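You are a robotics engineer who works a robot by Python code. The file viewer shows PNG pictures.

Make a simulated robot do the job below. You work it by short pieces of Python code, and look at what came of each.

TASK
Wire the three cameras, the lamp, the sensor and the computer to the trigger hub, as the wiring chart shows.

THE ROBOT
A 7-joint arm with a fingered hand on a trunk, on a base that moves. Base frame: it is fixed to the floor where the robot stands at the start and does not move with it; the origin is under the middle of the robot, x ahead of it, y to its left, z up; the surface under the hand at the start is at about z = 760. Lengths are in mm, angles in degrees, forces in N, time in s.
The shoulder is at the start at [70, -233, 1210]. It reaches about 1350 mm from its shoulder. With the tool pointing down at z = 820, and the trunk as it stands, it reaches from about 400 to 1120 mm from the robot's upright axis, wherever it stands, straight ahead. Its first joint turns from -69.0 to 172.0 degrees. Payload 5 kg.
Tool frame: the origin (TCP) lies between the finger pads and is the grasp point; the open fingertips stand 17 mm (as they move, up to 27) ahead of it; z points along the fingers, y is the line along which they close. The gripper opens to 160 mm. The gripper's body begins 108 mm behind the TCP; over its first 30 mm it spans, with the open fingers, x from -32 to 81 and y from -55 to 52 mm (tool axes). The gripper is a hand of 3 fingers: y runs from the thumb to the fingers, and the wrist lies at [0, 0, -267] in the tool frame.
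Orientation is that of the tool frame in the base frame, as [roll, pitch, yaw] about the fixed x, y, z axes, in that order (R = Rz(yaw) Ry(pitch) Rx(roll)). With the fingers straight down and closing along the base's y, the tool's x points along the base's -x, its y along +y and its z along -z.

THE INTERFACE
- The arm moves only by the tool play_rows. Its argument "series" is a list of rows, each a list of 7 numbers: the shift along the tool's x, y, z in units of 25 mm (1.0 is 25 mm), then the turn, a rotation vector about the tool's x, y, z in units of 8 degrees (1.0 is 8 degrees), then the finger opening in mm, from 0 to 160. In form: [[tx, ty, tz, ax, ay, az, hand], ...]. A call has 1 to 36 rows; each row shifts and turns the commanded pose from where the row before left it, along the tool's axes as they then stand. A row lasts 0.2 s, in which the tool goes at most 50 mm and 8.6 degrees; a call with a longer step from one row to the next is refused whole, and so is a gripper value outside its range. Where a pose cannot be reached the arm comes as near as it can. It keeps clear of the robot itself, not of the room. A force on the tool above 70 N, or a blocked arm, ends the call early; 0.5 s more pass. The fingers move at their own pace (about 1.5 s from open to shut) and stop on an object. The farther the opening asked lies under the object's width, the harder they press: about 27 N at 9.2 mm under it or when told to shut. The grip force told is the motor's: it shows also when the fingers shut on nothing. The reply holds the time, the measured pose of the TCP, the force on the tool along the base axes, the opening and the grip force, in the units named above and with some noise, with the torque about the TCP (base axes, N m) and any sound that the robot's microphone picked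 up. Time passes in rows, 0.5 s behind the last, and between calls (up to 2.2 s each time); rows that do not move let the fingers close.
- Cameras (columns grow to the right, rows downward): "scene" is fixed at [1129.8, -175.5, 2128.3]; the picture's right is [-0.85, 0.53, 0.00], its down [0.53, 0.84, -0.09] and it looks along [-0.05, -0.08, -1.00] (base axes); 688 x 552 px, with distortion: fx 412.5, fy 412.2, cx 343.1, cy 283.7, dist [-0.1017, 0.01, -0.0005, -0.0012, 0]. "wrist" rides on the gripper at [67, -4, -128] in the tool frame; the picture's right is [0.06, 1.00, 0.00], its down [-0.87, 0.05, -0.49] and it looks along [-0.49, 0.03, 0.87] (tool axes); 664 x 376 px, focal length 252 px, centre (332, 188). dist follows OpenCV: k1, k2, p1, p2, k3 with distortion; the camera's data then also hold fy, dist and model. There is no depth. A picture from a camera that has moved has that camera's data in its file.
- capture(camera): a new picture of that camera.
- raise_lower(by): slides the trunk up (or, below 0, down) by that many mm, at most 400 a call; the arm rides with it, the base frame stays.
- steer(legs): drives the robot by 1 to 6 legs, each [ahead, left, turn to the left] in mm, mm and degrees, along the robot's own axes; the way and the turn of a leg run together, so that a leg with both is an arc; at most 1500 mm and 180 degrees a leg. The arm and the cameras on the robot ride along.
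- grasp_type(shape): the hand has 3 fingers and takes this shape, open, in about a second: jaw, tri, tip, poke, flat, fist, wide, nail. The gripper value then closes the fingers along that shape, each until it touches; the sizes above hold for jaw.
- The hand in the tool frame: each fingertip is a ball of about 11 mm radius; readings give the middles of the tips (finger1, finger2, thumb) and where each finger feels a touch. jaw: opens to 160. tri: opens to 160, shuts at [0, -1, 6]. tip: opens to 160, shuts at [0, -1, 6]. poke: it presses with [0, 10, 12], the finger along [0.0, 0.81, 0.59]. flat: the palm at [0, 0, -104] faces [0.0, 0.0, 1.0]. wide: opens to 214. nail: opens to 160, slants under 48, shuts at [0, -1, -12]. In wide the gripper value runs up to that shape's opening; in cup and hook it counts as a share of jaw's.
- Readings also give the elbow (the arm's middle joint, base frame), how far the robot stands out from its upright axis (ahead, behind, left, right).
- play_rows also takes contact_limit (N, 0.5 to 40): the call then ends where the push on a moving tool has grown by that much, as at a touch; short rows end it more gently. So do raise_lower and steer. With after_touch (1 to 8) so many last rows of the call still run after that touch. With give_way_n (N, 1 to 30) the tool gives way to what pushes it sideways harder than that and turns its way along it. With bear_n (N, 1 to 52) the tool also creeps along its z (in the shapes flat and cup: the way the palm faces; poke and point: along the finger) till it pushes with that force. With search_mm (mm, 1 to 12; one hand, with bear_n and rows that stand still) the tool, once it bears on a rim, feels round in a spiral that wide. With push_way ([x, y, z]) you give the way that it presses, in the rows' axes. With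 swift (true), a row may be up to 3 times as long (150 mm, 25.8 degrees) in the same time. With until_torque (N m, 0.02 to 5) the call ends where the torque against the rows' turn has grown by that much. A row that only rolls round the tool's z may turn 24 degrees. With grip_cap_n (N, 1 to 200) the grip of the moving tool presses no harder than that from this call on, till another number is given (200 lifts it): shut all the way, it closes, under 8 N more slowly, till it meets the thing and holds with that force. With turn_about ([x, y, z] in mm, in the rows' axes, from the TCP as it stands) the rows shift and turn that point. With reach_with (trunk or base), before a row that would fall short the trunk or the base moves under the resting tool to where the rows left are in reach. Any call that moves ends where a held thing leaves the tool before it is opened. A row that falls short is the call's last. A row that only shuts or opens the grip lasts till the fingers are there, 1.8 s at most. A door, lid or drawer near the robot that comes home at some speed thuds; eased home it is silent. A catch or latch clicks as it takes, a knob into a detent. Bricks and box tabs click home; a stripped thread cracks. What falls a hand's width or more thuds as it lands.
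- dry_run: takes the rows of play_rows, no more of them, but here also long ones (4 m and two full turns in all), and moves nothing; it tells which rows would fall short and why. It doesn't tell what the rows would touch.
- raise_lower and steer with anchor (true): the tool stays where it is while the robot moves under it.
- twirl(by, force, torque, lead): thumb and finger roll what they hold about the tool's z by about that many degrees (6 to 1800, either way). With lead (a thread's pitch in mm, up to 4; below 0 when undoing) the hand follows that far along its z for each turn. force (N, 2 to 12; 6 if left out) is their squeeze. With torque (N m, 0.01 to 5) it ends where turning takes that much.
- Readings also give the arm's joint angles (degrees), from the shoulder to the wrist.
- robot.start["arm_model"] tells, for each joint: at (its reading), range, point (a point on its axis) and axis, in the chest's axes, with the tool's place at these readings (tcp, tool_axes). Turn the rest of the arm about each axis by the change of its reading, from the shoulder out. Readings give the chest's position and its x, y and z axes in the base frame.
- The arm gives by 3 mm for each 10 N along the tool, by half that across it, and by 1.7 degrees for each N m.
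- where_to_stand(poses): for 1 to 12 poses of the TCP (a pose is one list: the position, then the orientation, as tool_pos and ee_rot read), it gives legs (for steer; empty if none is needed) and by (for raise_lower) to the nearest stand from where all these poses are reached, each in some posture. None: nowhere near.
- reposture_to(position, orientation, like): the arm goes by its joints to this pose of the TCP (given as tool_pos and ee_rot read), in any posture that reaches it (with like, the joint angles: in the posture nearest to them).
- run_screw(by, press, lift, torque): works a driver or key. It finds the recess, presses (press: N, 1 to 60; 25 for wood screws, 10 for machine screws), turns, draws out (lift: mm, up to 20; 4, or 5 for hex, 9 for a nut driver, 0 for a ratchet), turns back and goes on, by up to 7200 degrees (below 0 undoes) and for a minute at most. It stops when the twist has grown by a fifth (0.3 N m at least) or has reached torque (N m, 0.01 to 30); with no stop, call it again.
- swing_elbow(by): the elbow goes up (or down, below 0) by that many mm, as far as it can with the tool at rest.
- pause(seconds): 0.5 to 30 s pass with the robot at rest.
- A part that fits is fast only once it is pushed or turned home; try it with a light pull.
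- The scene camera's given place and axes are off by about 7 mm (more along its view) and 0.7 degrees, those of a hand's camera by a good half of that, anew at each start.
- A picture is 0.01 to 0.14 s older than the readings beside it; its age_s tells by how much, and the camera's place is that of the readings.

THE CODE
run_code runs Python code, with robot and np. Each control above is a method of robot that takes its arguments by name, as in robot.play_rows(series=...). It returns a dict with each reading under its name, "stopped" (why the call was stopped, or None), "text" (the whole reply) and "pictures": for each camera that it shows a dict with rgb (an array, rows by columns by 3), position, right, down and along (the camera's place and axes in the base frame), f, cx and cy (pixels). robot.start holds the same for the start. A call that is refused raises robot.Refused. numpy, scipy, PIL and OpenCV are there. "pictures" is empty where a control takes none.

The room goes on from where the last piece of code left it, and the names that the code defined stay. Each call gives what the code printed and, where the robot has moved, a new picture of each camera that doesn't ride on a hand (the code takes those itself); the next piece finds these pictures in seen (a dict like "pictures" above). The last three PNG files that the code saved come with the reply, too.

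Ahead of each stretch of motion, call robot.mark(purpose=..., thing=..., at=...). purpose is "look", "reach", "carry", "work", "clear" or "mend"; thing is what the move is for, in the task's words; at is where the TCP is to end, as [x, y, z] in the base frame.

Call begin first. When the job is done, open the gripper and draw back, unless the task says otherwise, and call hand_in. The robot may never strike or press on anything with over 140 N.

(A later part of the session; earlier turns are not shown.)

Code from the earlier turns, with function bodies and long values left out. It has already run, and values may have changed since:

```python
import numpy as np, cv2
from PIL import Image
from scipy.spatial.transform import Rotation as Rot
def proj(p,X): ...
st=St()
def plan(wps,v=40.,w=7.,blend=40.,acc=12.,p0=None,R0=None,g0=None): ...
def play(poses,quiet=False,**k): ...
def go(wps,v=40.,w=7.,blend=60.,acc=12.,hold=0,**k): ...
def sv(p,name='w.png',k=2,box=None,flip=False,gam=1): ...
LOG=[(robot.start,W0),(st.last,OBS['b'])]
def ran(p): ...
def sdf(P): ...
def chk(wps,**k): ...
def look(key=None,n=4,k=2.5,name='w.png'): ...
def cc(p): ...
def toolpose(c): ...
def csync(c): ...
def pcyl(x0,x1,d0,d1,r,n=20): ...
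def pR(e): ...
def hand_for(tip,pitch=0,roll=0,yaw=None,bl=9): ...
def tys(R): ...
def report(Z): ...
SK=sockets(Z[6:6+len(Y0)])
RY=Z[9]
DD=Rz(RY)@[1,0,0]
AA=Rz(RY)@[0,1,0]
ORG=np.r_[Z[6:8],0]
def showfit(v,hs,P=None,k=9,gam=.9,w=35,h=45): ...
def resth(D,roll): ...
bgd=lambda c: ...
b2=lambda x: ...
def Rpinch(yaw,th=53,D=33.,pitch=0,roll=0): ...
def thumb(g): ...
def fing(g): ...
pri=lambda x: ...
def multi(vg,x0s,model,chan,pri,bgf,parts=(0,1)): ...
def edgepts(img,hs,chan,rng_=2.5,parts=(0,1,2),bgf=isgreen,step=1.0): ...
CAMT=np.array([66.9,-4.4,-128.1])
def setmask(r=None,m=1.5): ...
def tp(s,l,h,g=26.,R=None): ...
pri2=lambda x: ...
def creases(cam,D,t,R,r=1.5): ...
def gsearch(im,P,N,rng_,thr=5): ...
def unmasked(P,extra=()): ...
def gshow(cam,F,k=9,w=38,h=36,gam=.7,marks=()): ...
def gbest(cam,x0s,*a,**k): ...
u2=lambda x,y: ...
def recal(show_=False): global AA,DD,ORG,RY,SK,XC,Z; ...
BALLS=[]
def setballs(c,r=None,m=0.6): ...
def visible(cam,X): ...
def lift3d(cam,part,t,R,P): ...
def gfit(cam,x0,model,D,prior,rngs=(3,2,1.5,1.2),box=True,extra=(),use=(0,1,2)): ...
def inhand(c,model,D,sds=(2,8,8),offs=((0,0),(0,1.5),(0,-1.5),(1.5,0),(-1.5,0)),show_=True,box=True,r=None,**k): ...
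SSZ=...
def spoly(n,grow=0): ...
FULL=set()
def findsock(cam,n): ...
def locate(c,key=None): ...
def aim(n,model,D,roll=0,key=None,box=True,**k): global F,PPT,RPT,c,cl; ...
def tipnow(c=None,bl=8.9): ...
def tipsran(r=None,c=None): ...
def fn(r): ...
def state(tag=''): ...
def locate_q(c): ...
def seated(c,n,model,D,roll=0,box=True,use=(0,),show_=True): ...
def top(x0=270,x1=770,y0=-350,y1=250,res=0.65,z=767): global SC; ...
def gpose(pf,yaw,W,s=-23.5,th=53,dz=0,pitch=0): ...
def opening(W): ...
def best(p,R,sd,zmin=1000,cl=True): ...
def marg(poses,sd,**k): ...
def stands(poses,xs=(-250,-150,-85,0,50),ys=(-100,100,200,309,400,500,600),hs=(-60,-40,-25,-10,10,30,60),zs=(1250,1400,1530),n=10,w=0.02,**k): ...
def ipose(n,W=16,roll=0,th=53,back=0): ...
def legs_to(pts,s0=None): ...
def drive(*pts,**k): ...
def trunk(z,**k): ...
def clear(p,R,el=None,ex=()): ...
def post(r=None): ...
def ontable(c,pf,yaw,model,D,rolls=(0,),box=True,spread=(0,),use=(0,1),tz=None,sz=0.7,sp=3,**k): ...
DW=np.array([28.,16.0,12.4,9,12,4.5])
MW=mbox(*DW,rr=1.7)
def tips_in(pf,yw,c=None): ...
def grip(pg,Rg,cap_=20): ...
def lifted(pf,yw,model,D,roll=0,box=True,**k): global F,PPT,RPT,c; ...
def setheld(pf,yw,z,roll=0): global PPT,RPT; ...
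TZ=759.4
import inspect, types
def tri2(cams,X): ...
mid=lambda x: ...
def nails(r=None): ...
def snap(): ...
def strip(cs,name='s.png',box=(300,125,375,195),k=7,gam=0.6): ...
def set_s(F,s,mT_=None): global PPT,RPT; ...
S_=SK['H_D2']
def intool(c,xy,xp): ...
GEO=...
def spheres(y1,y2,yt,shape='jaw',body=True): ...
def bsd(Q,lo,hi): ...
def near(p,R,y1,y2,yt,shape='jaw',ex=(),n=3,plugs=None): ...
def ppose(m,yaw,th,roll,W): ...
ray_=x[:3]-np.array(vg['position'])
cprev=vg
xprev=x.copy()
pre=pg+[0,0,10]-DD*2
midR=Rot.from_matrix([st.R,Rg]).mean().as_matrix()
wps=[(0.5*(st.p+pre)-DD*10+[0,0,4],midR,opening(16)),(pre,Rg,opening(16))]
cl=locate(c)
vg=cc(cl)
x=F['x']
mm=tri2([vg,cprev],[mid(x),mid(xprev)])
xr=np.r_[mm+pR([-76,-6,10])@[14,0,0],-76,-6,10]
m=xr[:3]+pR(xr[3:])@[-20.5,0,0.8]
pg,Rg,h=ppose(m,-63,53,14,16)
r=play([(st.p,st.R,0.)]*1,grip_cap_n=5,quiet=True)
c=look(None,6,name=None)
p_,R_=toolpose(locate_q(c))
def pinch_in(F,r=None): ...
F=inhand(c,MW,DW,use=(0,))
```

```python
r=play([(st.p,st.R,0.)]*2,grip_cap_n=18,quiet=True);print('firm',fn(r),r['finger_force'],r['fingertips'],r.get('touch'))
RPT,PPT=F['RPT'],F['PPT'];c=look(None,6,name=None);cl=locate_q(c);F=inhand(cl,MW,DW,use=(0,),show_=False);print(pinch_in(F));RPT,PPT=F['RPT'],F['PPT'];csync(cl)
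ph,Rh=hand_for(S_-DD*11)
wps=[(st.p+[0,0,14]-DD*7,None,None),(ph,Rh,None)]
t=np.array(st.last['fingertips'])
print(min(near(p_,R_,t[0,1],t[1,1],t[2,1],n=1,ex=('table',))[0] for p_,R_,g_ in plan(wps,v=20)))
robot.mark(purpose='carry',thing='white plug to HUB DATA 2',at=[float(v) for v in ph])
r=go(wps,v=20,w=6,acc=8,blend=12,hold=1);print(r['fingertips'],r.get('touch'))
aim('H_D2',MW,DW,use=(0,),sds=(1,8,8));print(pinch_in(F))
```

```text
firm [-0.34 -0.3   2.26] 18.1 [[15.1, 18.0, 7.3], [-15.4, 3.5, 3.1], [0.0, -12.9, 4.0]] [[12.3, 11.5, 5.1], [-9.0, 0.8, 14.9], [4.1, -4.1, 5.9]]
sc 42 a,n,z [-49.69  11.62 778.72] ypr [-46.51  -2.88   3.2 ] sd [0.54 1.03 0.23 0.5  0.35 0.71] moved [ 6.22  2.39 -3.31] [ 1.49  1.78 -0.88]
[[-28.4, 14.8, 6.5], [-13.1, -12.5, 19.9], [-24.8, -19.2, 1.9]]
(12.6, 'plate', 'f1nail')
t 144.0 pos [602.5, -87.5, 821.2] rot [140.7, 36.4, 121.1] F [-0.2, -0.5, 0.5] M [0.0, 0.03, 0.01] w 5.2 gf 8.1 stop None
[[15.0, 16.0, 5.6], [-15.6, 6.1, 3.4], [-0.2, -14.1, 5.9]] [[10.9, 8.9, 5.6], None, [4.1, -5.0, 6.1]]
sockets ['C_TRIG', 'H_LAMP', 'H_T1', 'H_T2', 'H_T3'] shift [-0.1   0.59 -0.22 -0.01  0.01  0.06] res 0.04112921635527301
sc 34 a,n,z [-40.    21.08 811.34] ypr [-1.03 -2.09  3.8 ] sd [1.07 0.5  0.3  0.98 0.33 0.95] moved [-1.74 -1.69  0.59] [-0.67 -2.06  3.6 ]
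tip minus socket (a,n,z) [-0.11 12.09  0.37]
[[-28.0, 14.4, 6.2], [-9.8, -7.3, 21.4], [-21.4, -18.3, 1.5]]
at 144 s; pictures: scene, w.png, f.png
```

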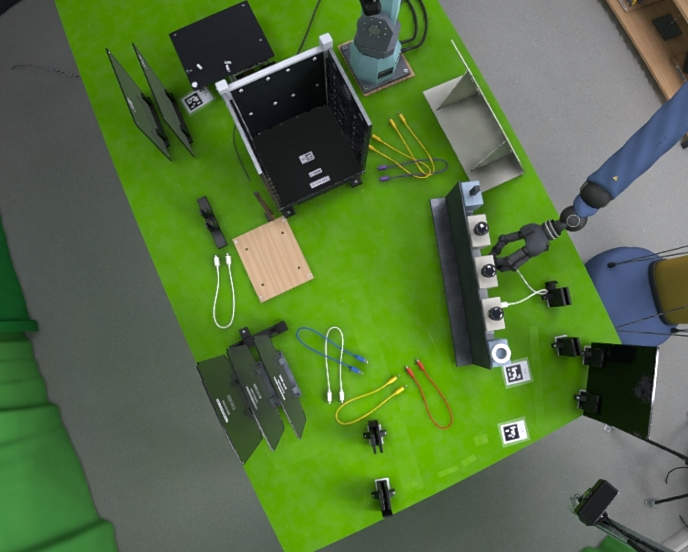

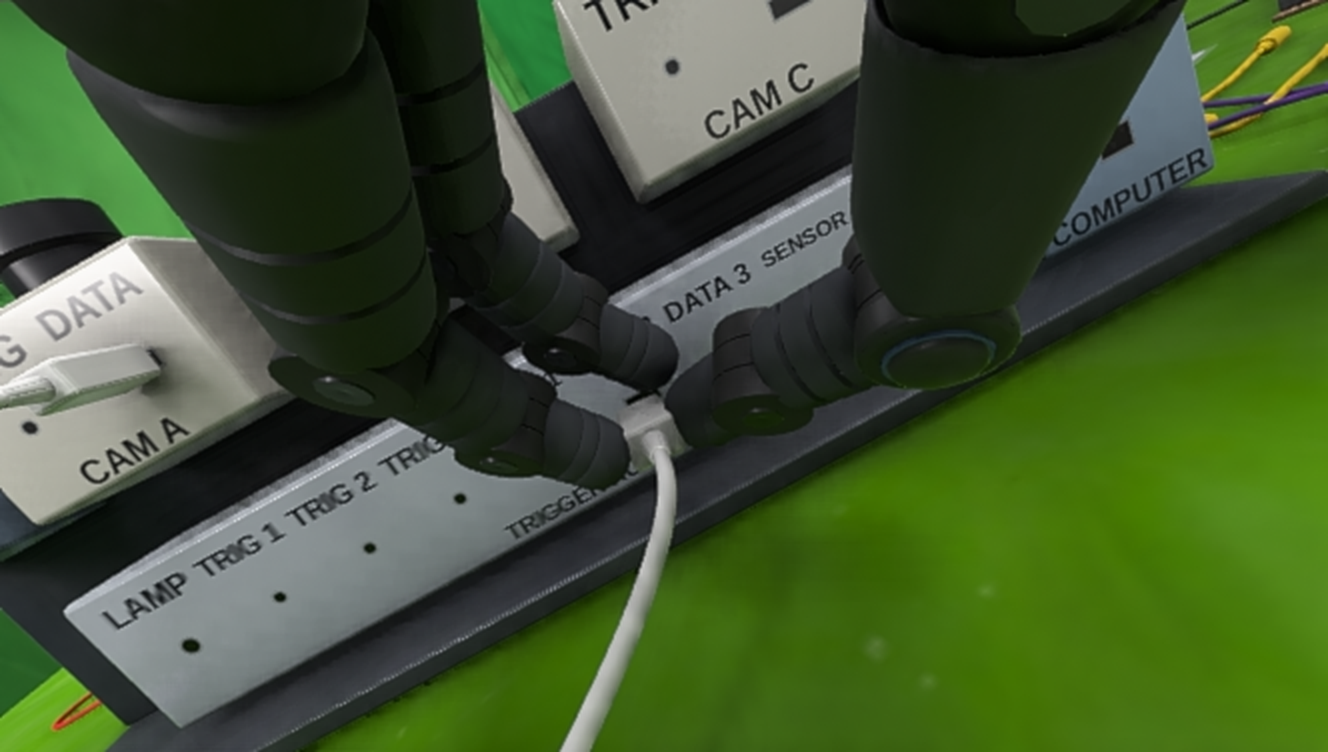

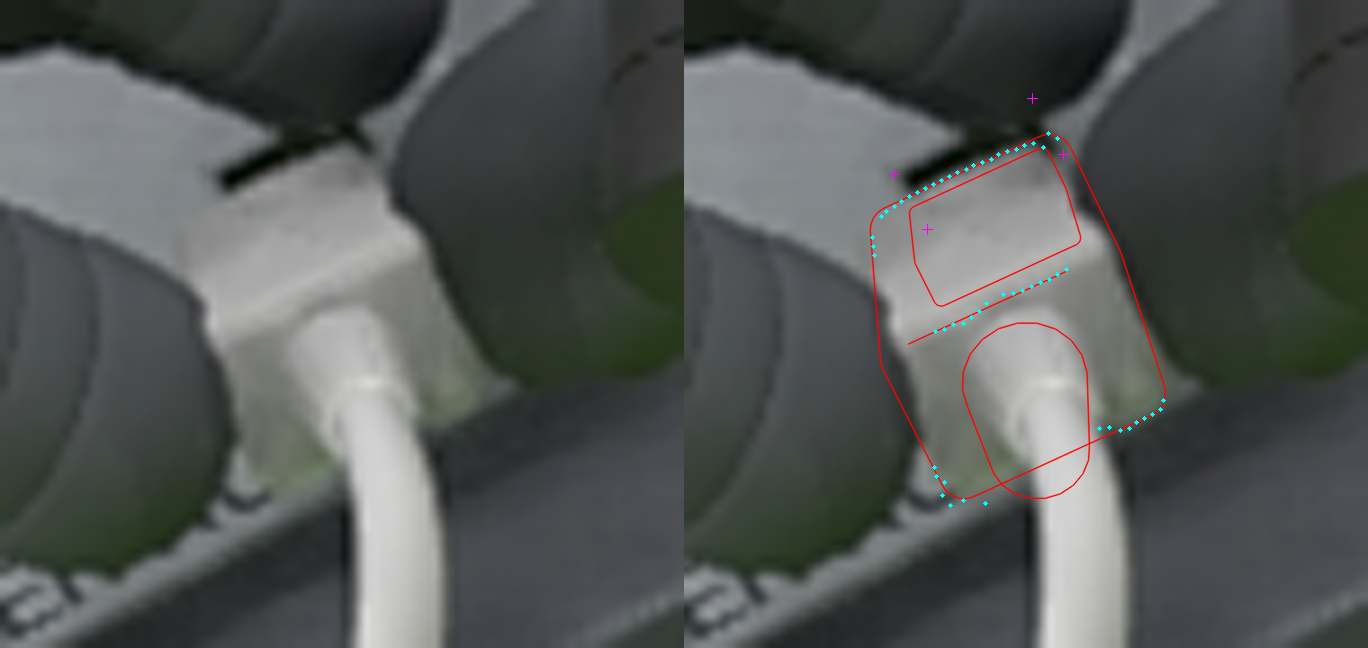

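```python
print(RPT)
im=c['rgb'][118:200,292:380].astype(float);lo,hi=60,200
im=np.clip((im-lo)/(hi-lo),0,1)*255
Image.fromarray(im.astype(np.uint8)).resize((88*12,82*12),Image.BICUBIC).rotate(180).save('z.png')
```

```text
[[-0.66  0.45 -0.59]
 [ 0.13  0.85  0.51]
 [ 0.74  0.26 -0.62]]
at 144 s; pictures: z.png
```

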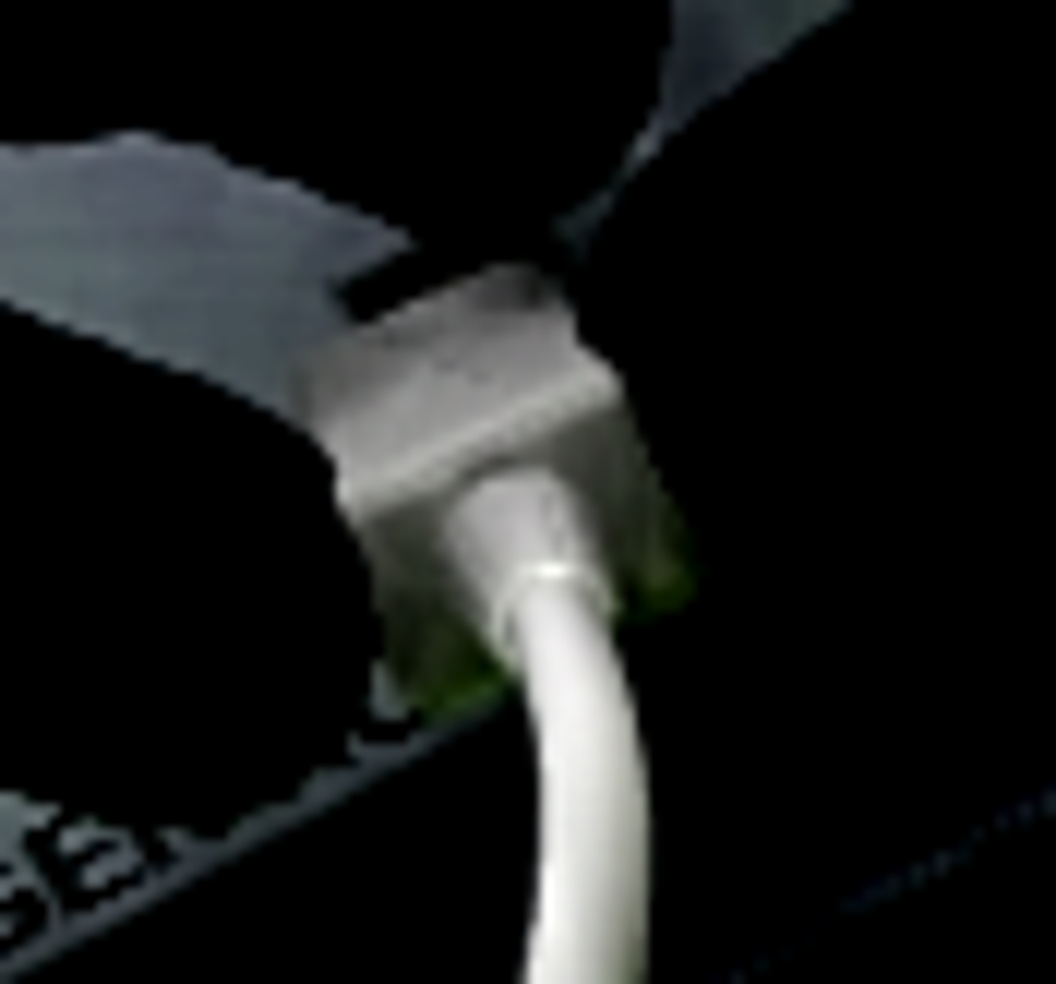

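```python
def inhand2(c,model,D,W=None,box=True,r=None,s0=None,ss=2.5,sa=8,use=(0,2),show_=True,marks=(),ax=1,offs=((0,0,0),(-3,0,0),(0,0,4),(0,0,-4)),**k):
    r=st.last if r is None else r
    vg=cc(c);pT,RT=toolpose(c);setballs(c,r);W=D[ax] if W is None else W
    T=[pT+RT@np.array(r['touch'][i]) for i in(0,2)]
    R0=RT@RPT;t0=pT+RT@PPT;e0=Rot.from_matrix(R0).as_euler('ZYX',degrees=True)
    def pri(x):
        R=pR(x[3:]);m=R.T@((T[0]+T[1])/2-x[:3]);u=T[0]-T[1];u=R.T@u/np.linalg.norm(u)
        o=[(x[3]-e0[0])/sa,(x[4]-e0[1])/sa,(x[5]-e0[2])/(sa if box else .01),(m[ax] if box else m[1:]@u[1:])/0.3]
        o.append((R0.T@(x[:3]-t0))[0]/ss if s0 is None else (m[0]-s0)/ss);return o
    F=gbest(vg,[np.r_[t0+(t0-vg['position'])/np.linalg.norm(t0-vg['position'])*a,e0+[cc_,0,0]] for a,b,cc_ in offs],model,D,pri,box=box,use=use,**k)
    x=F['x'];F['RPT']=RT.T@pR(x[3:]);F['PPT']=RT.T@(x[:3]-pT);F['cam']=vg
    print('sc %.0f'%F['sc'],'a,n,z',ran(x[:3]),'ypr',x[3:]-[RY,0,0],'sd',F['sd'],'moved',R0.T@(x[:3]-t0),x[3:]-e0)
    print(' touches in plug',[(pR(x[3:]).T@(t-x[:3])).round(1).tolist() for t in T],'balls',pinch_in(F,r))
    if show_: Image.fromarray(gshow(vg,F,marks=marks)).save('f.png')
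    return F
F=inhand2(cl,MW,DW,s0=-21.5,marks=proj(cc(cl),spoly('H_D2'))[:-1]);x=F['x'];print(ran(x[:3]+pR(x[3:])@[9,0,0])-ran(S_),F['RPT'][:,1])
```

```text
sc 35 a,n,z [-37.91  23.04 812.01] ypr [ 4.33 -2.21  4.63] sd [0.95 0.37 0.27 0.39 0.3  0.86] moved [-3.72  0.39  1.25] [ 4.69 -2.18  4.43]
 touches in plug [[-23.7, 6.7, 4.6], [-21.9, -8.5, 2.4]] balls [[-24.8, 14.8, 5.2], [-8.8, -8.3, 21.0], [-21.3, -18.5, 1.2]]
[ 2.83 14.08  1.05] [0.46 0.87 0.15]
at 144 s; pictures: f.png
```

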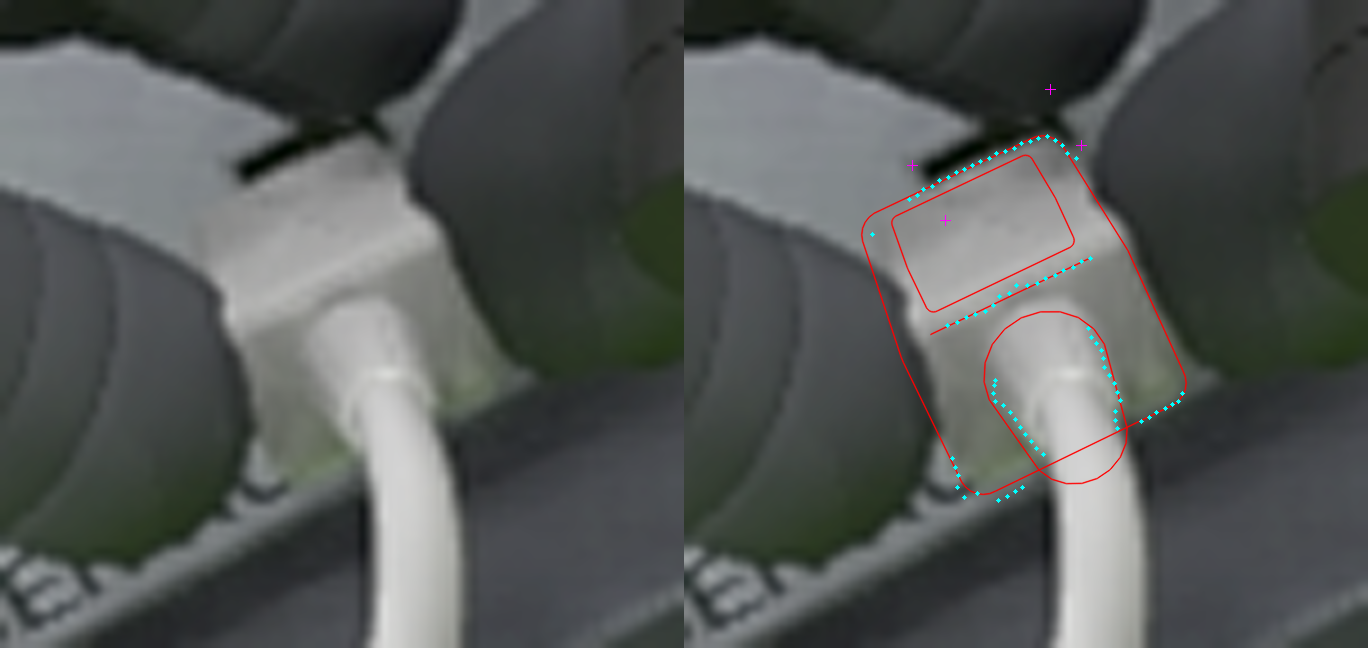

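```python
def capf(n=24):
    ps=[robot.capture(camera='wrist')['pictures']['wrist'] for _ in range(n)]
    p=dict(ps[-1]);p['rgbf']=np.mean([x['rgb'] for x in ps],0);p['rgb']=p['rgbf'].round().astype(np.uint8)
    for k in('position','right','down','along'):p[k]=np.mean([x[k] for x in ps],0)
    return p
c=capf(30);cl=locate(c)
bx=(305,130,365,190);im=c['rgbf'][bx[1]:bx[3],bx[0]:bx[2]]
def up(a,k=12):return np.array(Image.fromarray(np.clip(a,0,255).astype(np.uint8)).resize((a.shape[1]*k,a.shape[0]*k),Image.BICUBIC))[::-1,::-1]
A=up((im[...,0]-40)*2);B=up((im[...,0]-im[...,2])*8+160)
Image.fromarray(np.hstack([A,B])).save('z.png')
np.set_printoptions(linewidth=250)
print(c['rgbf'][158:176,334:352,0].round().astype(int)[::-1,::-1])
```

```text
sockets ['C_TRIG', 'H_LAMP', 'H_T1', 'H_T2', 'H_T3'] shift [-0.1   0.59 -0.22 -0.01  0.01  0.06] res 0.04375068660584702
[[ 61  27   2   0   5  27  53  78  91 107 103  99  93  90  88  82  72  79]
 [ 75  36   6  25  51  82 114 115 111 111 107 101  94  93  93  88  83  92]
 [ 84  65  50  78 111 111 113 112 109 112 109 107 106 105 107 108 112 111]
 [ 93  94 103 104 103 106 106 107 106 111 112 112 109 111 114 116 121 120]
 [104 104 101 102  97 102 104 107 114 117 118 115 118 121 123 124 126 125]
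 [105 107 107 110 109 112 114 117 120 121 120 121 123 125 126 127 127 128]
 [105 108 108 111 114 117 123 128 120 118 124 124 126 129 130 130 129 132]
 [104 108 109 113 117 122 131 133 129 132 133 125 126 133 133 133 134 138]
 [106 112 116 121 127 133 137 134 134 136 137 136 137 139 135 139 142 148]
 [113 118 121 128 135 139 139 136 136 136 137 138 140 142 144 150 152 150]
 [123 125 130 134 137 139 138 137 138 138 139 141 145 148 152 147 143 137]
 [133 132 136 138 139 137 138 138 141 142 146 152 156 151 144 136 139 129]
 [137 135 137 139 140 138 140 142 147 151 154 151 142 134 138 129 122 114]
 [142 138 140 140 141 142 149 151 153 150 139 130 129 121 119 114 109 105]
 [142 144 143 143 148 150 153 151 142 136 129 118 105  97  99 107 108 106]
 [138 147 149 149 152 153 147 138 140 134 112  98 106 116 125 129 133 129]
 [153 149 146 145 142 134 136 134 127 117 109 116 144 152 150 150 149 147]
 [143 143 133 132 129 121 113 108 108 108 123 142 150 152 153 154 152 141]]
at 144 s; pictures: z.png
```

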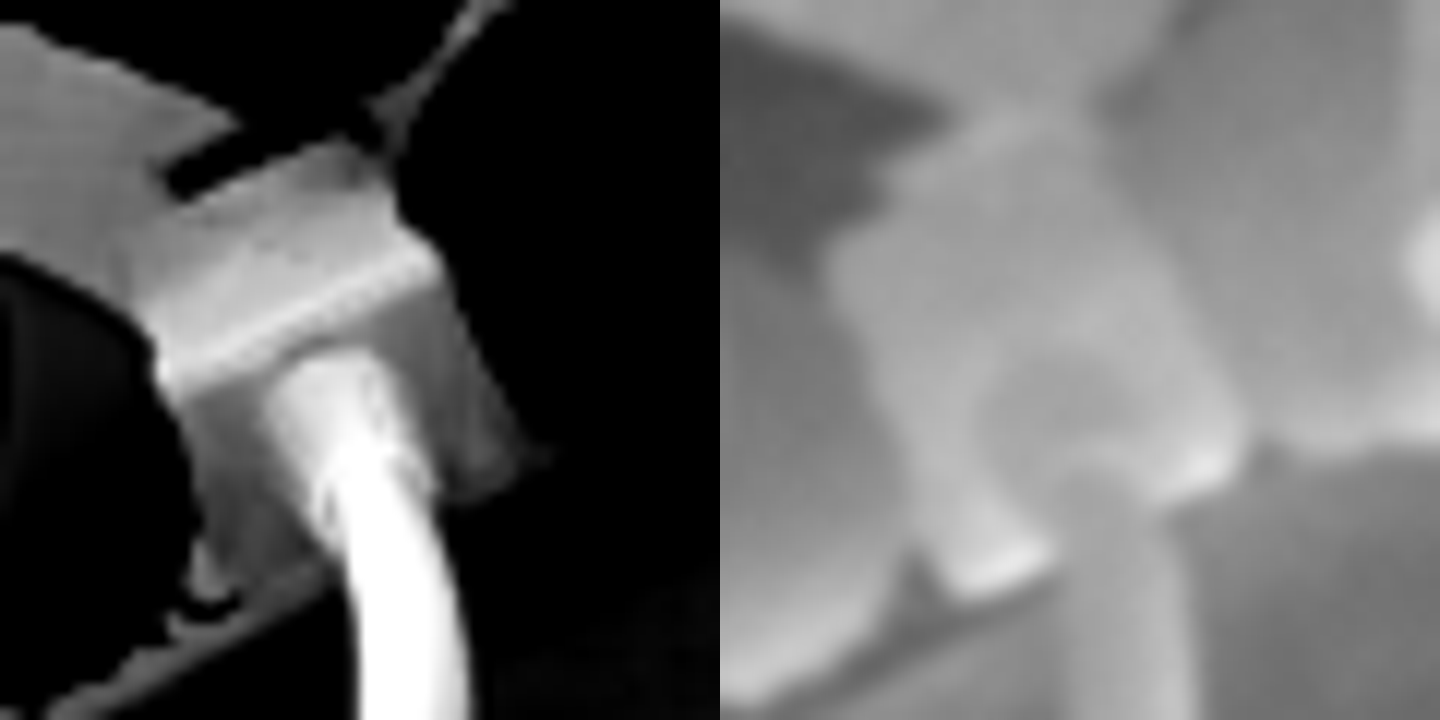

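```python
def enh(c,kc=3.0):
    im=c.get('rgbf',c['rgb']).astype(float);Y=im.mean(2,keepdims=True);return Y+(im-Y)*kc
_src=inspect.getsource(gfit).replace("im=cam['rgb'].astype(float)","im=enh(cam,KC)");KC=3.0;exec(_src)
# relief size from the clear side view
vg0=cprev;x_=xprev
for d0,d1 in((6,8),(5.6,7.4),(5.4,7),(5.0,7.0),(5.4,6.6)):
    M_=[MW[0],MW[1],pcyl(-38,-27,d0,d1,.2)];BALLS.clear();F_=gfit(vg0,x_,M_,DW,lambda x:[(x[2]-779.5)/2]);print(d0,d1,round(F_['sc'],1),F_['x'])
for use in((0,),(0,2)):
    F=inhand2(cl,[MW[0],MW[1],pcyl(-38,-27,5.4,7,.2)],DW,s0=-21.5,use=use,marks=proj(cc(cl),spoly('H_D2'))[:-1]);x=F['x'];print(ran(x[:3]+pR(x[3:])@[9,0,0])-ran(S_),F['RPT'][:,1])
```

```text
6 8 149.4 [ 625.05 -100.1   780.36  -74.69   -4.63   13.65]
5.6 7.4 151.3 [ 625.02 -100.12  780.36  -75.29   -5.08   13.7 ]
5.4 7 149.4 [ 625.   -100.1   780.38  -75.2    -5.01   13.66]
5.0 7.0 146.7 [ 624.99 -100.08  780.41  -75.28   -5.19   13.7 ]
5.4 6.6 149.0 [ 625.   -100.1   780.38  -75.1    -4.95   13.61]
sc 26 a,n,z [-38.06  24.39 812.33] ypr [ 3.11 -1.82  3.34] sd [1.   0.4  0.28 0.58 0.32 1.  ] moved [-5.07  0.23  1.57] [ 3.47 -1.78  3.14]
 touches in plug [[-22.5, 6.1, 4.3], [-20.4, -9.0, 1.7]] balls [[-23.8, 14.2, 5.0], [-7.4, -8.9, 20.3], [-19.5, -18.9, 0.3]]
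[ 2.49 15.41  1.31] [0.46 0.87 0.18]
sc 43 a,n,z [-37.93  24.03 812.24] ypr [ 4.92 -2.05  3.72] sd [0.94 0.37 0.27 0.34 0.31 0.85] moved [-4.7   0.36  1.48] [ 5.28 -2.02  3.52]
 touches in plug [[-22.6, 6.8, 4.4], [-21.1, -8.4, 1.9]] balls [[-23.7, 14.9, 5.1], [-8.0, -8.6, 20.5], [-20.5, -18.4, 0.6]]
[ 2.9  15.07  1.26] [0.48 0.87 0.15]
at 144 s; pictures: f.png
```

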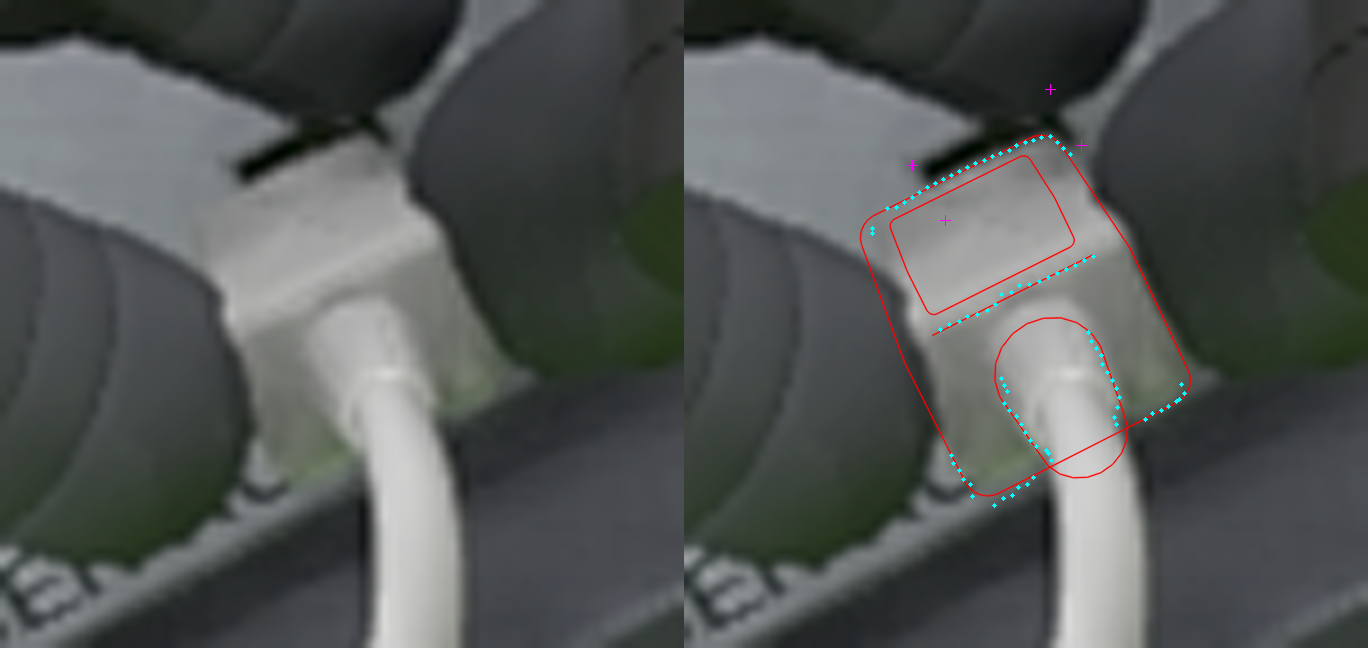

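```python
MW=[MW[0],MW[1],pcyl(-38,-27,5.6,7.4,.2)]
F=inhand2(cl,MW,DW,s0=-21.8,use=(0,),show_=False);RPT,PPT=F['RPT'],F['PPT'];csync(cl)
def aim2(n,model,D,nf=20,**k):
    global RPT,PPT,c,cl,F
    c=capf(nf);LOG.append((st.last,c));sv(c,'w.png',2,flip=True);cl=locate(c);vg=cc(cl)
    F=inhand2(cl,model,D,marks=proj(vg,spoly(n))[:-1] if len(SSZ[n])>1 else proj(vg,SK[n]),**k);csync(cl);RPT,PPT=F['RPT'],F['PPT']
    x=F['x'];tip=x[:3]+pR(x[3:])@[D[3],0,0];print('tip minus socket (a,n,z)',ran(tip)-ran(SK[n]))
p1,R1=hand_for(S_-DD*3.5)
robot.mark(purpose='work',thing='white plug into HUB DATA 2',at=[float(v) for v in hand_for(S_+DD*9)[0]])
r=go([(p1,R1,None)],v=5,w=3,acc=3,hold=2,quiet=True);print(fn(r),r['finger_force'],r['fingertips'],r.get('touch'))
aim2('H_D2',MW,DW,s0=-21.8,use=(0,))
```

```text
sc 26 a,n,z [-38.05  24.01 812.23] ypr [ 3.13 -1.88  3.54] sd [0.88 0.36 0.26 0.55 0.3  0.89] moved [-4.68  0.25  1.47] [ 3.49 -1.84  3.34]
 touches in plug [[-22.9, 6.2, 4.4], [-20.8, -9.0, 1.9]] balls [[-24.1, 14.2, 5.1], [-7.7, -8.8, 20.5], [-19.9, -18.9, 0.5]]
[-0.11 -0.37 -0.07] 7.8 [[14.7, 16.7, 5.7], [-15.6, 6.1, 3.4], [-0.2, -14.1, 5.9]] [[10.9, 9.1, 4.7], None, [3.5, -4.9, 6.0]]
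sockets ['C_TRIG', 'H_LAMP', 'H_T1', 'H_T2', 'H_T3'] shift [-0.38  0.58  0.5  -0.   -0.    0.03] res 0.03554883605347925
sc 40 a,n,z [-39.52   7.49 809.35] ypr [ 0.81 -0.36  1.86] sd [0.79 0.38 0.26 0.58 0.3  0.6 ] moved [ 4.49  0.15 -1.47] [ 0.87 -0.38  1.86]
 touches in plug [[-27.8, 6.7, 6.5], [-25.1, -8.8, 4.3]] balls [[-28.0, 15.2, 6.7], [-12.2, -8.1, 22.3], [-24.7, -18.6, 2.7]]
tip minus socket (a,n,z) [ 0.66 -1.51 -1.9 ]
at 145 s; pictures: scene, w.png, f.png
```

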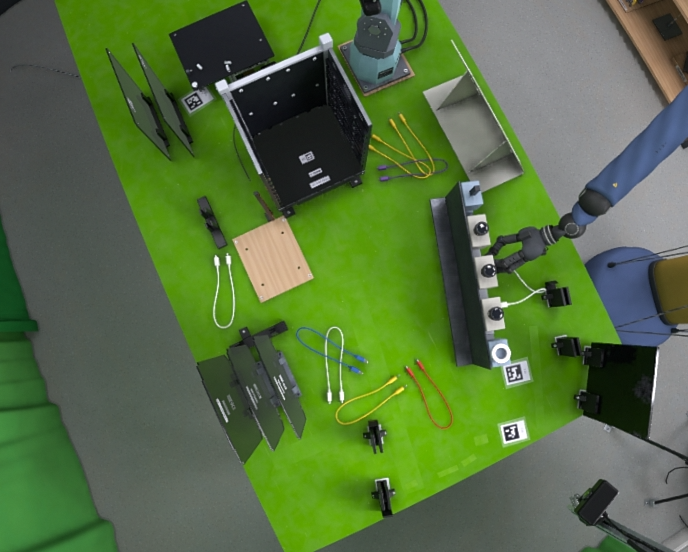

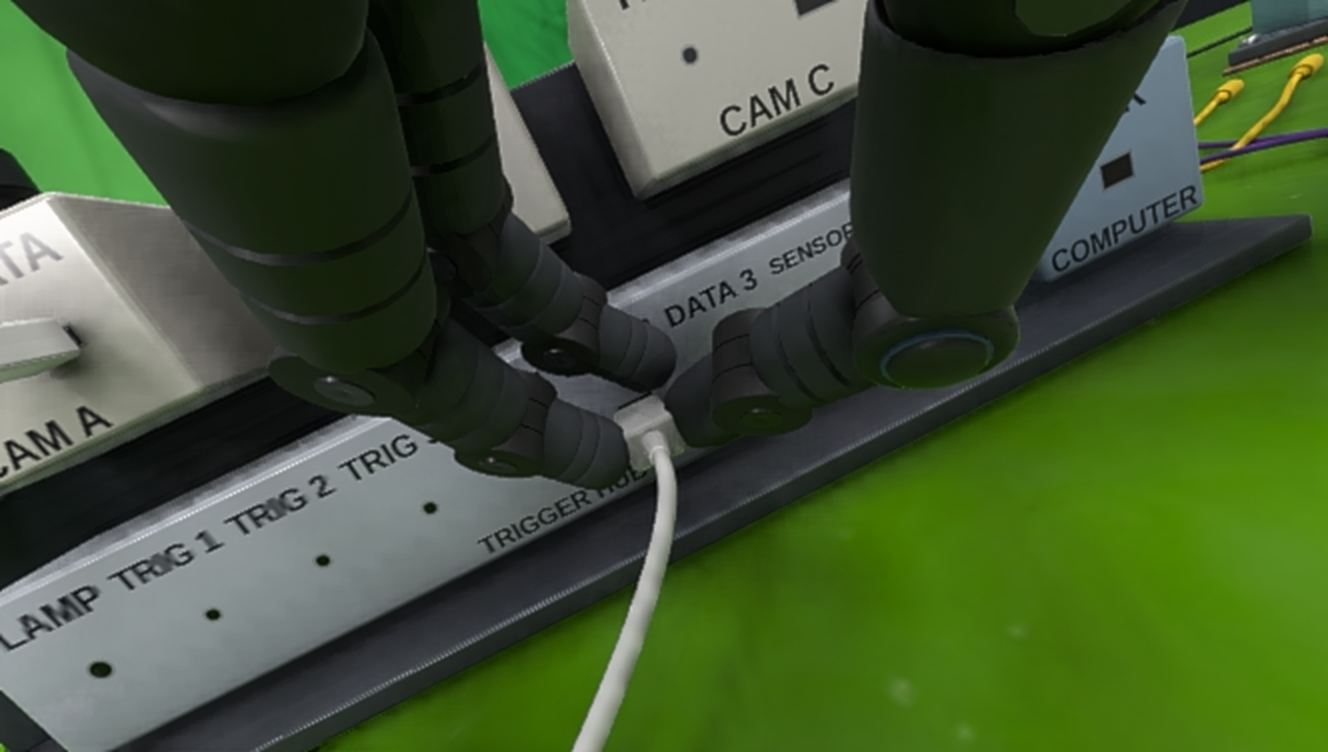

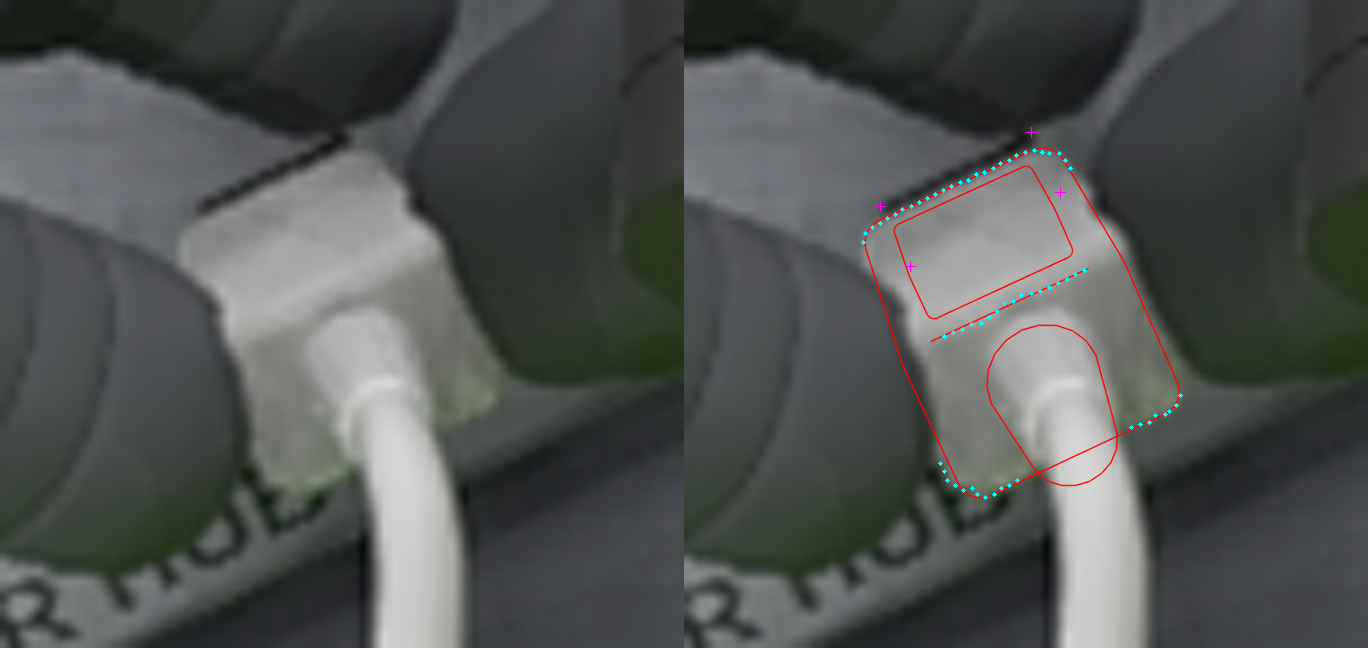

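```python
def set_depth(F,s):
    """slide the fitted pose along the camera ray until the touches lie at s along the plug"""
    global RPT,PPT
    T=(np.array(st.last['touch'][0])+st.last['touch'][2])/2
    RPT=F['RPT'];ax=RPT[:,0];d=F['PPT']-ax*10-CAMT;d/=np.linalg.norm(d)
    PPT=F['PPT']+d*(-s-ax@(F['PPT']-T))/(ax@d)
set_depth(F,-22.8);print(ran(tipnow())-ran(S_))
p1,R1=hand_for(S_-DD*1.5,yaw=RY+0.5,roll=1);p2,R2=hand_for(S_+DD*5.5,yaw=RY+0.5,roll=1)
r=go([(p1,R1,None),(p2,R2,None)],v=1.5,acc=1.5,blend=0.7,hold=2,contact_limit=6,quiet=True);print(fn(r),r['finger_force'],r['fingertips'],r.get('touch'))
_R,_P=RPT,PPT
cl=state();print('tip if not slipped',ran(tipnow(cl))-ran(S_));pcmd=st.p.copy();Rcmd=st.R.copy()
aim2('H_D2',MW,DW,s0=-22.8,ss=0.7,use=(0,))
```

```text
[ 0.59  2.24 -0.61]
[ 0.2   1.75 -0.15] 9.6 [[14.7, 16.7, 5.7], [-15.6, 6.1, 3.4], [-0.2, -14.1, 5.9]] [[11.0, 10.2, 4.4], None, [3.0, -5.5, 6.2]]
 F(a,n,z) [ 0.2   1.75 -0.15] tcp [-47.59  26.87 822.84] cmd [-47.46  25.9  822.35] None
tip if not slipped [ 0.1  -4.39  0.53]
sockets ['C_TRIG', 'H_LAMP', 'H_T1', 'H_T2', 'H_T3', 'PC'] shift [-0.47  0.32  0.15 -0.02 -0.01 -0.01] res 0.06291735956535405
sc 22 a,n,z [-40.03   0.27 809.87] ypr [0.32 1.19 0.34] sd [0.95 0.49 0.33 0.64 0.33 0.58] moved [ 4.24 -0.05 -1.96] [-0.53  1.21 -0.84]
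 touches in plug [[-28.7, 7.3, 7.2], [-25.3, -9.8, 4.1]] balls [[-28.8, 14.9, 7.0], [-13.2, -8.5, 22.6], [-25.2, -18.9, 2.6]]
tip minus socket (a,n,z) [ 0.07 -8.73 -1.62]
at 148 s; pictures: scene, w.png, f.png
```

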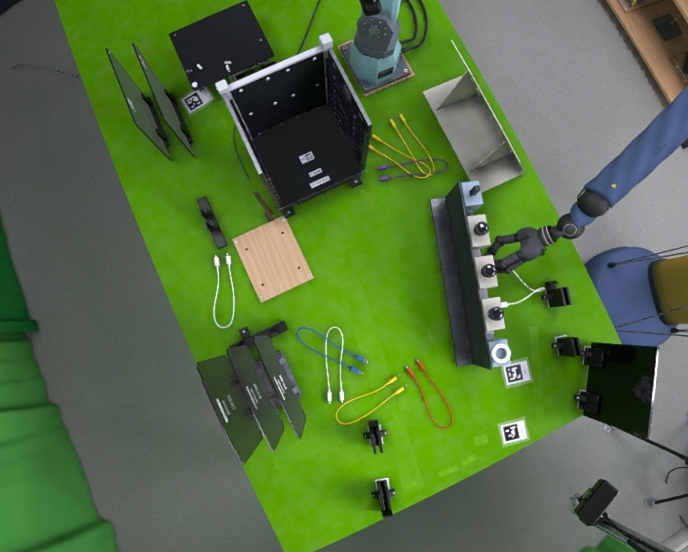

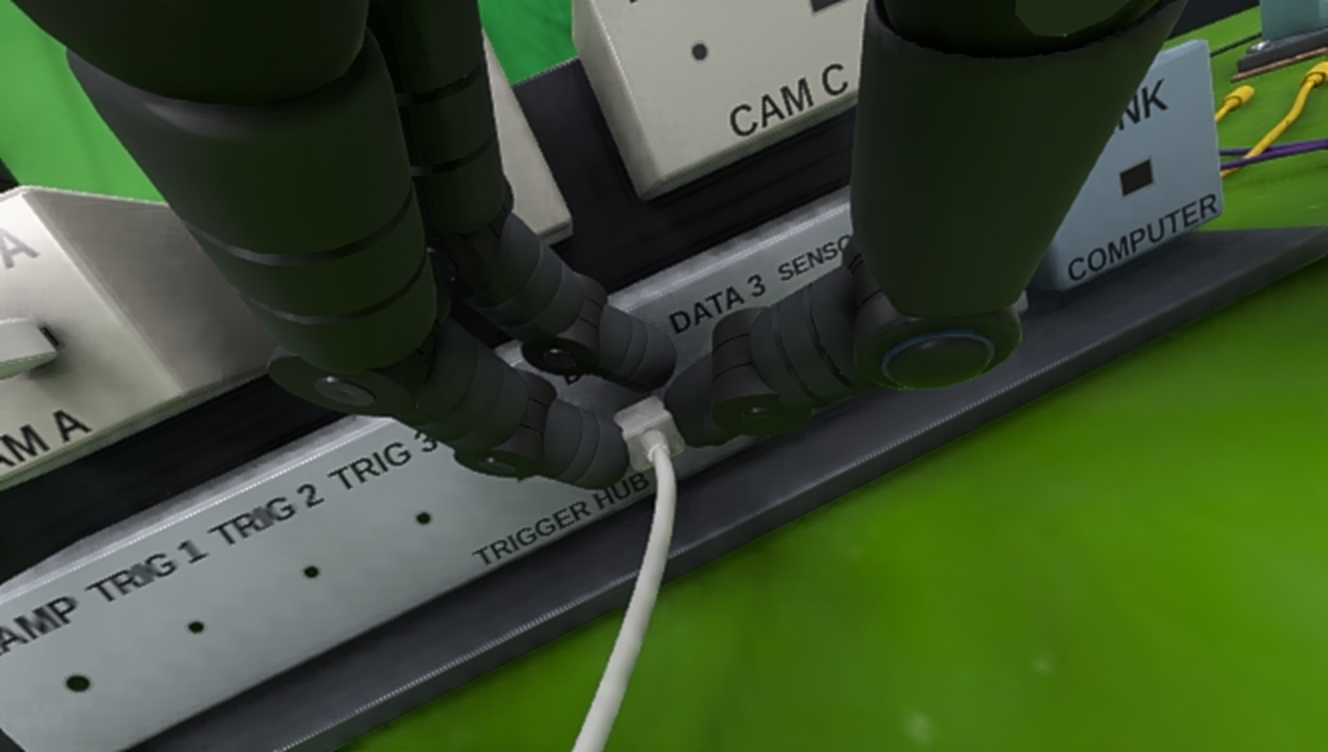

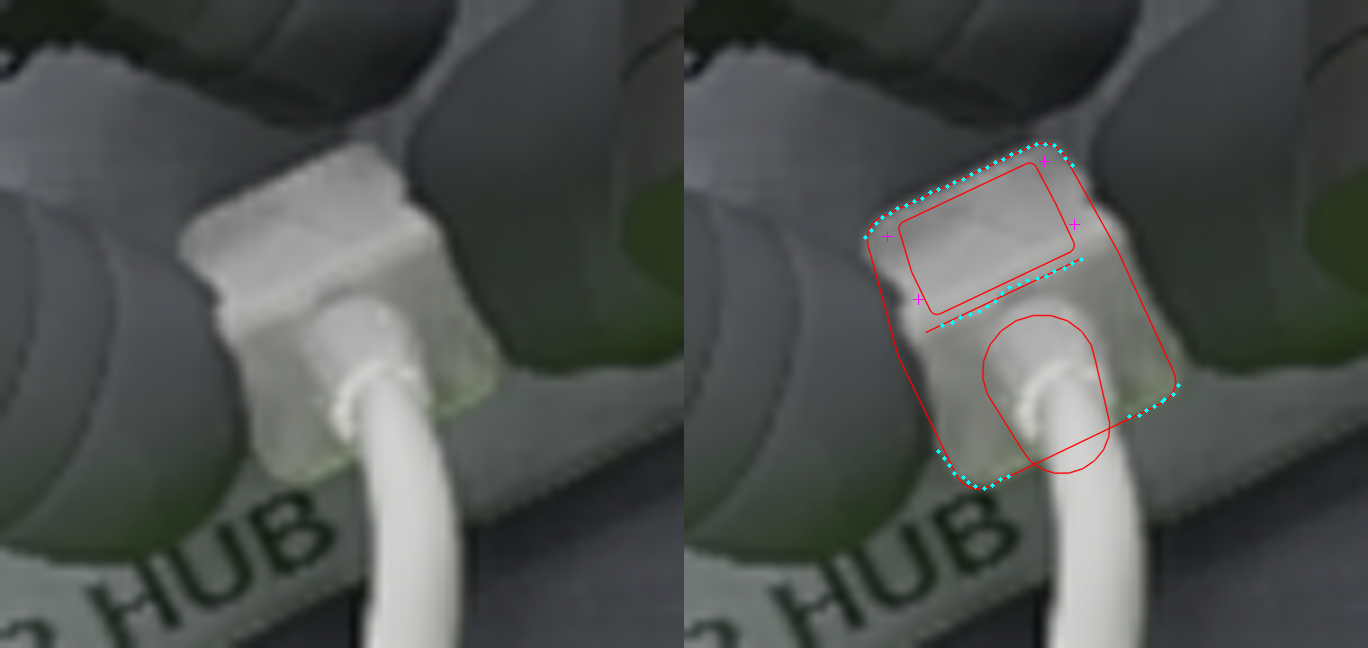

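```python
RPT,PPT=_R,_P;st.p,st.R=pcmd,Rcmd
r=go([(st.p+DD*7,None,None)],v=1.5,acc=1.5,hold=2,grip_cap_n=22,contact_limit=20,quiet=True);print(fn(r),r['finger_force'],r['fingertips'],r.get('touch'))
cl=state();print('tip if not slipped',ran(tipnow(cl))-ran(S_),tipsran(c=cl))
c=capf(12);F=seated(c,'H_D2',MW,DW)
```

```text
[0.2  9.99 1.3 ] 21.8 [[14.9, 15.5, 6.2], [-15.2, 0.7, 1.4], [0.2, -12.6, 3.6]] [[11.8, 9.7, 4.5], None, [3.1, -5.7, 4.7]]
 F(a,n,z) [0.2  9.99 1.3 ] tcp [-48.72  22.89 822.19] cmd [-47.46  18.9  822.35] None
tip if not slipped [-0.99 -8.33 -0.2 ] [[-27.38  25.12 815.86]
 [-54.72  11.72 830.72]
 [-59.08  22.92 814.16]]
H_D2 sc 35 offset a,n,z [-0.11 -3.45 -1.67] [3.17 1.49 0.08] sd [1.02 0.44 0.34]
at 149 s; pictures: scene, f.png
```

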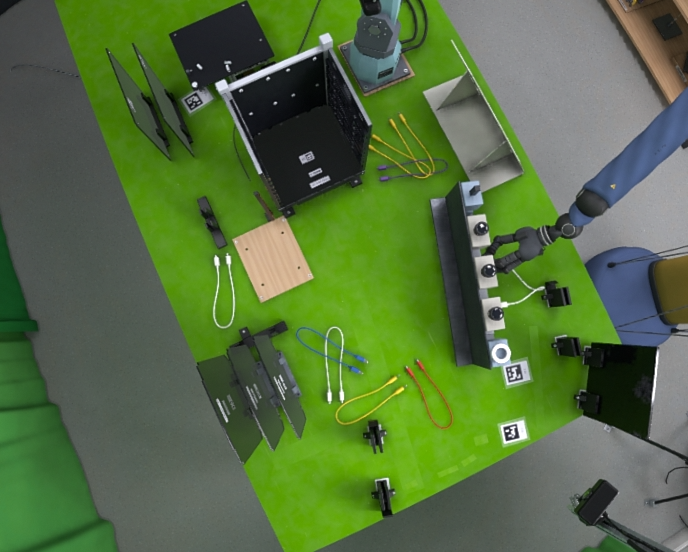

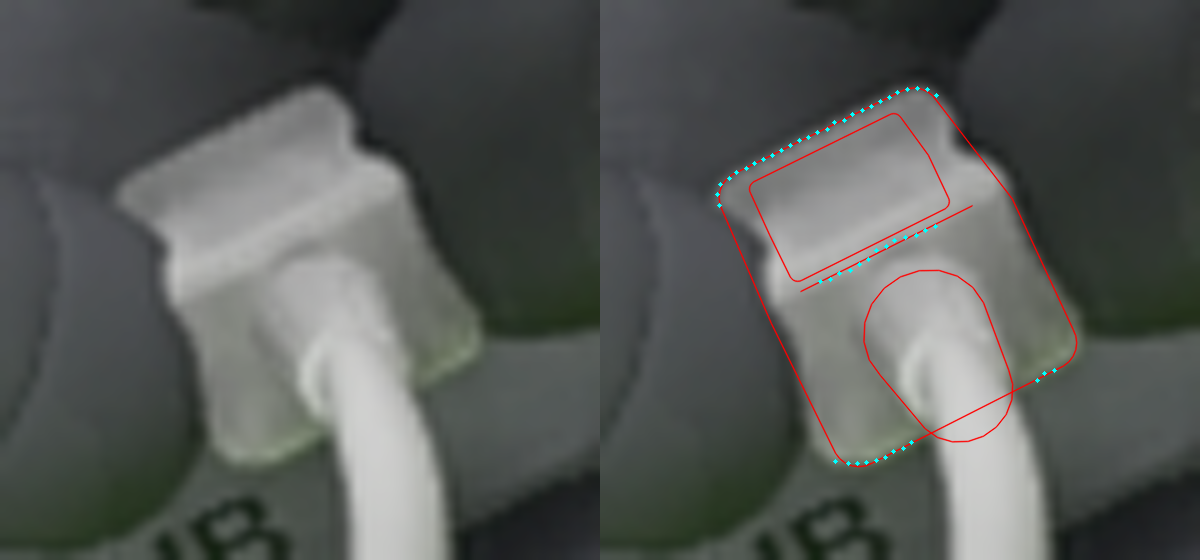

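```python
st.p,st.R=pcmd+DD*7,Rcmd
r=go([(st.p+DD*3.5,None,None)],v=1.5,acc=1.5,hold=2,quiet=True);print(fn(r),r['finger_force'],r['fingertips'],r.get('touch'))
cl=state();print('tip if not slipped',ran(tipnow(cl))-ran(S_),tipsran(c=cl));pin=toolpose(cl)[0]
cA=capf(8)
r=go([(pin-DD*1.0,None,None)],v=3,acc=2,hold=2,quiet=True);print(fn(r),r['finger_force'],r['fingertips'],r.get('touch'))
cl=state();print('tip if not slipped',ran(tipnow(cl))-ran(S_))
cB=capf(8);strip([cA,cB],k=9)
```

```text
[-0.69 14.86  1.08] 21.7 [[14.9, 15.5, 6.2], [-15.2, 0.7, 1.4], [0.2, -12.6, 3.6]] [[11.7, 9.9, 4.8], None, [3.5, -5.3, 5.0]]
 F(a,n,z) [-0.69 14.86  1.08] tcp [-48.8   21.5  822.39] cmd [-47.46  15.4  822.35] None
tip if not slipped [-1.02 -9.69 -0.07] [[-27.46  23.77 816.05]
 [-54.77  10.3  830.9 ]
 [-59.15  21.53 814.36]]
[ 0.51  2.64 -0.45] 22.1 [[14.9, 15.5, 6.2], [-15.2, 0.7, 1.4], [0.2, -12.6, 3.6]] [[12.2, 10.0, 4.9], None, [2.9, -4.4, 5.3]]
 F(a,n,z) [ 0.51  2.64 -0.45] tcp [-49.22  22.35 822.18] cmd [-48.8   22.5  822.39] None
tip if not slipped [-1.52 -8.93 -0.08]
at 152 s; pictures: scene, s.png
```

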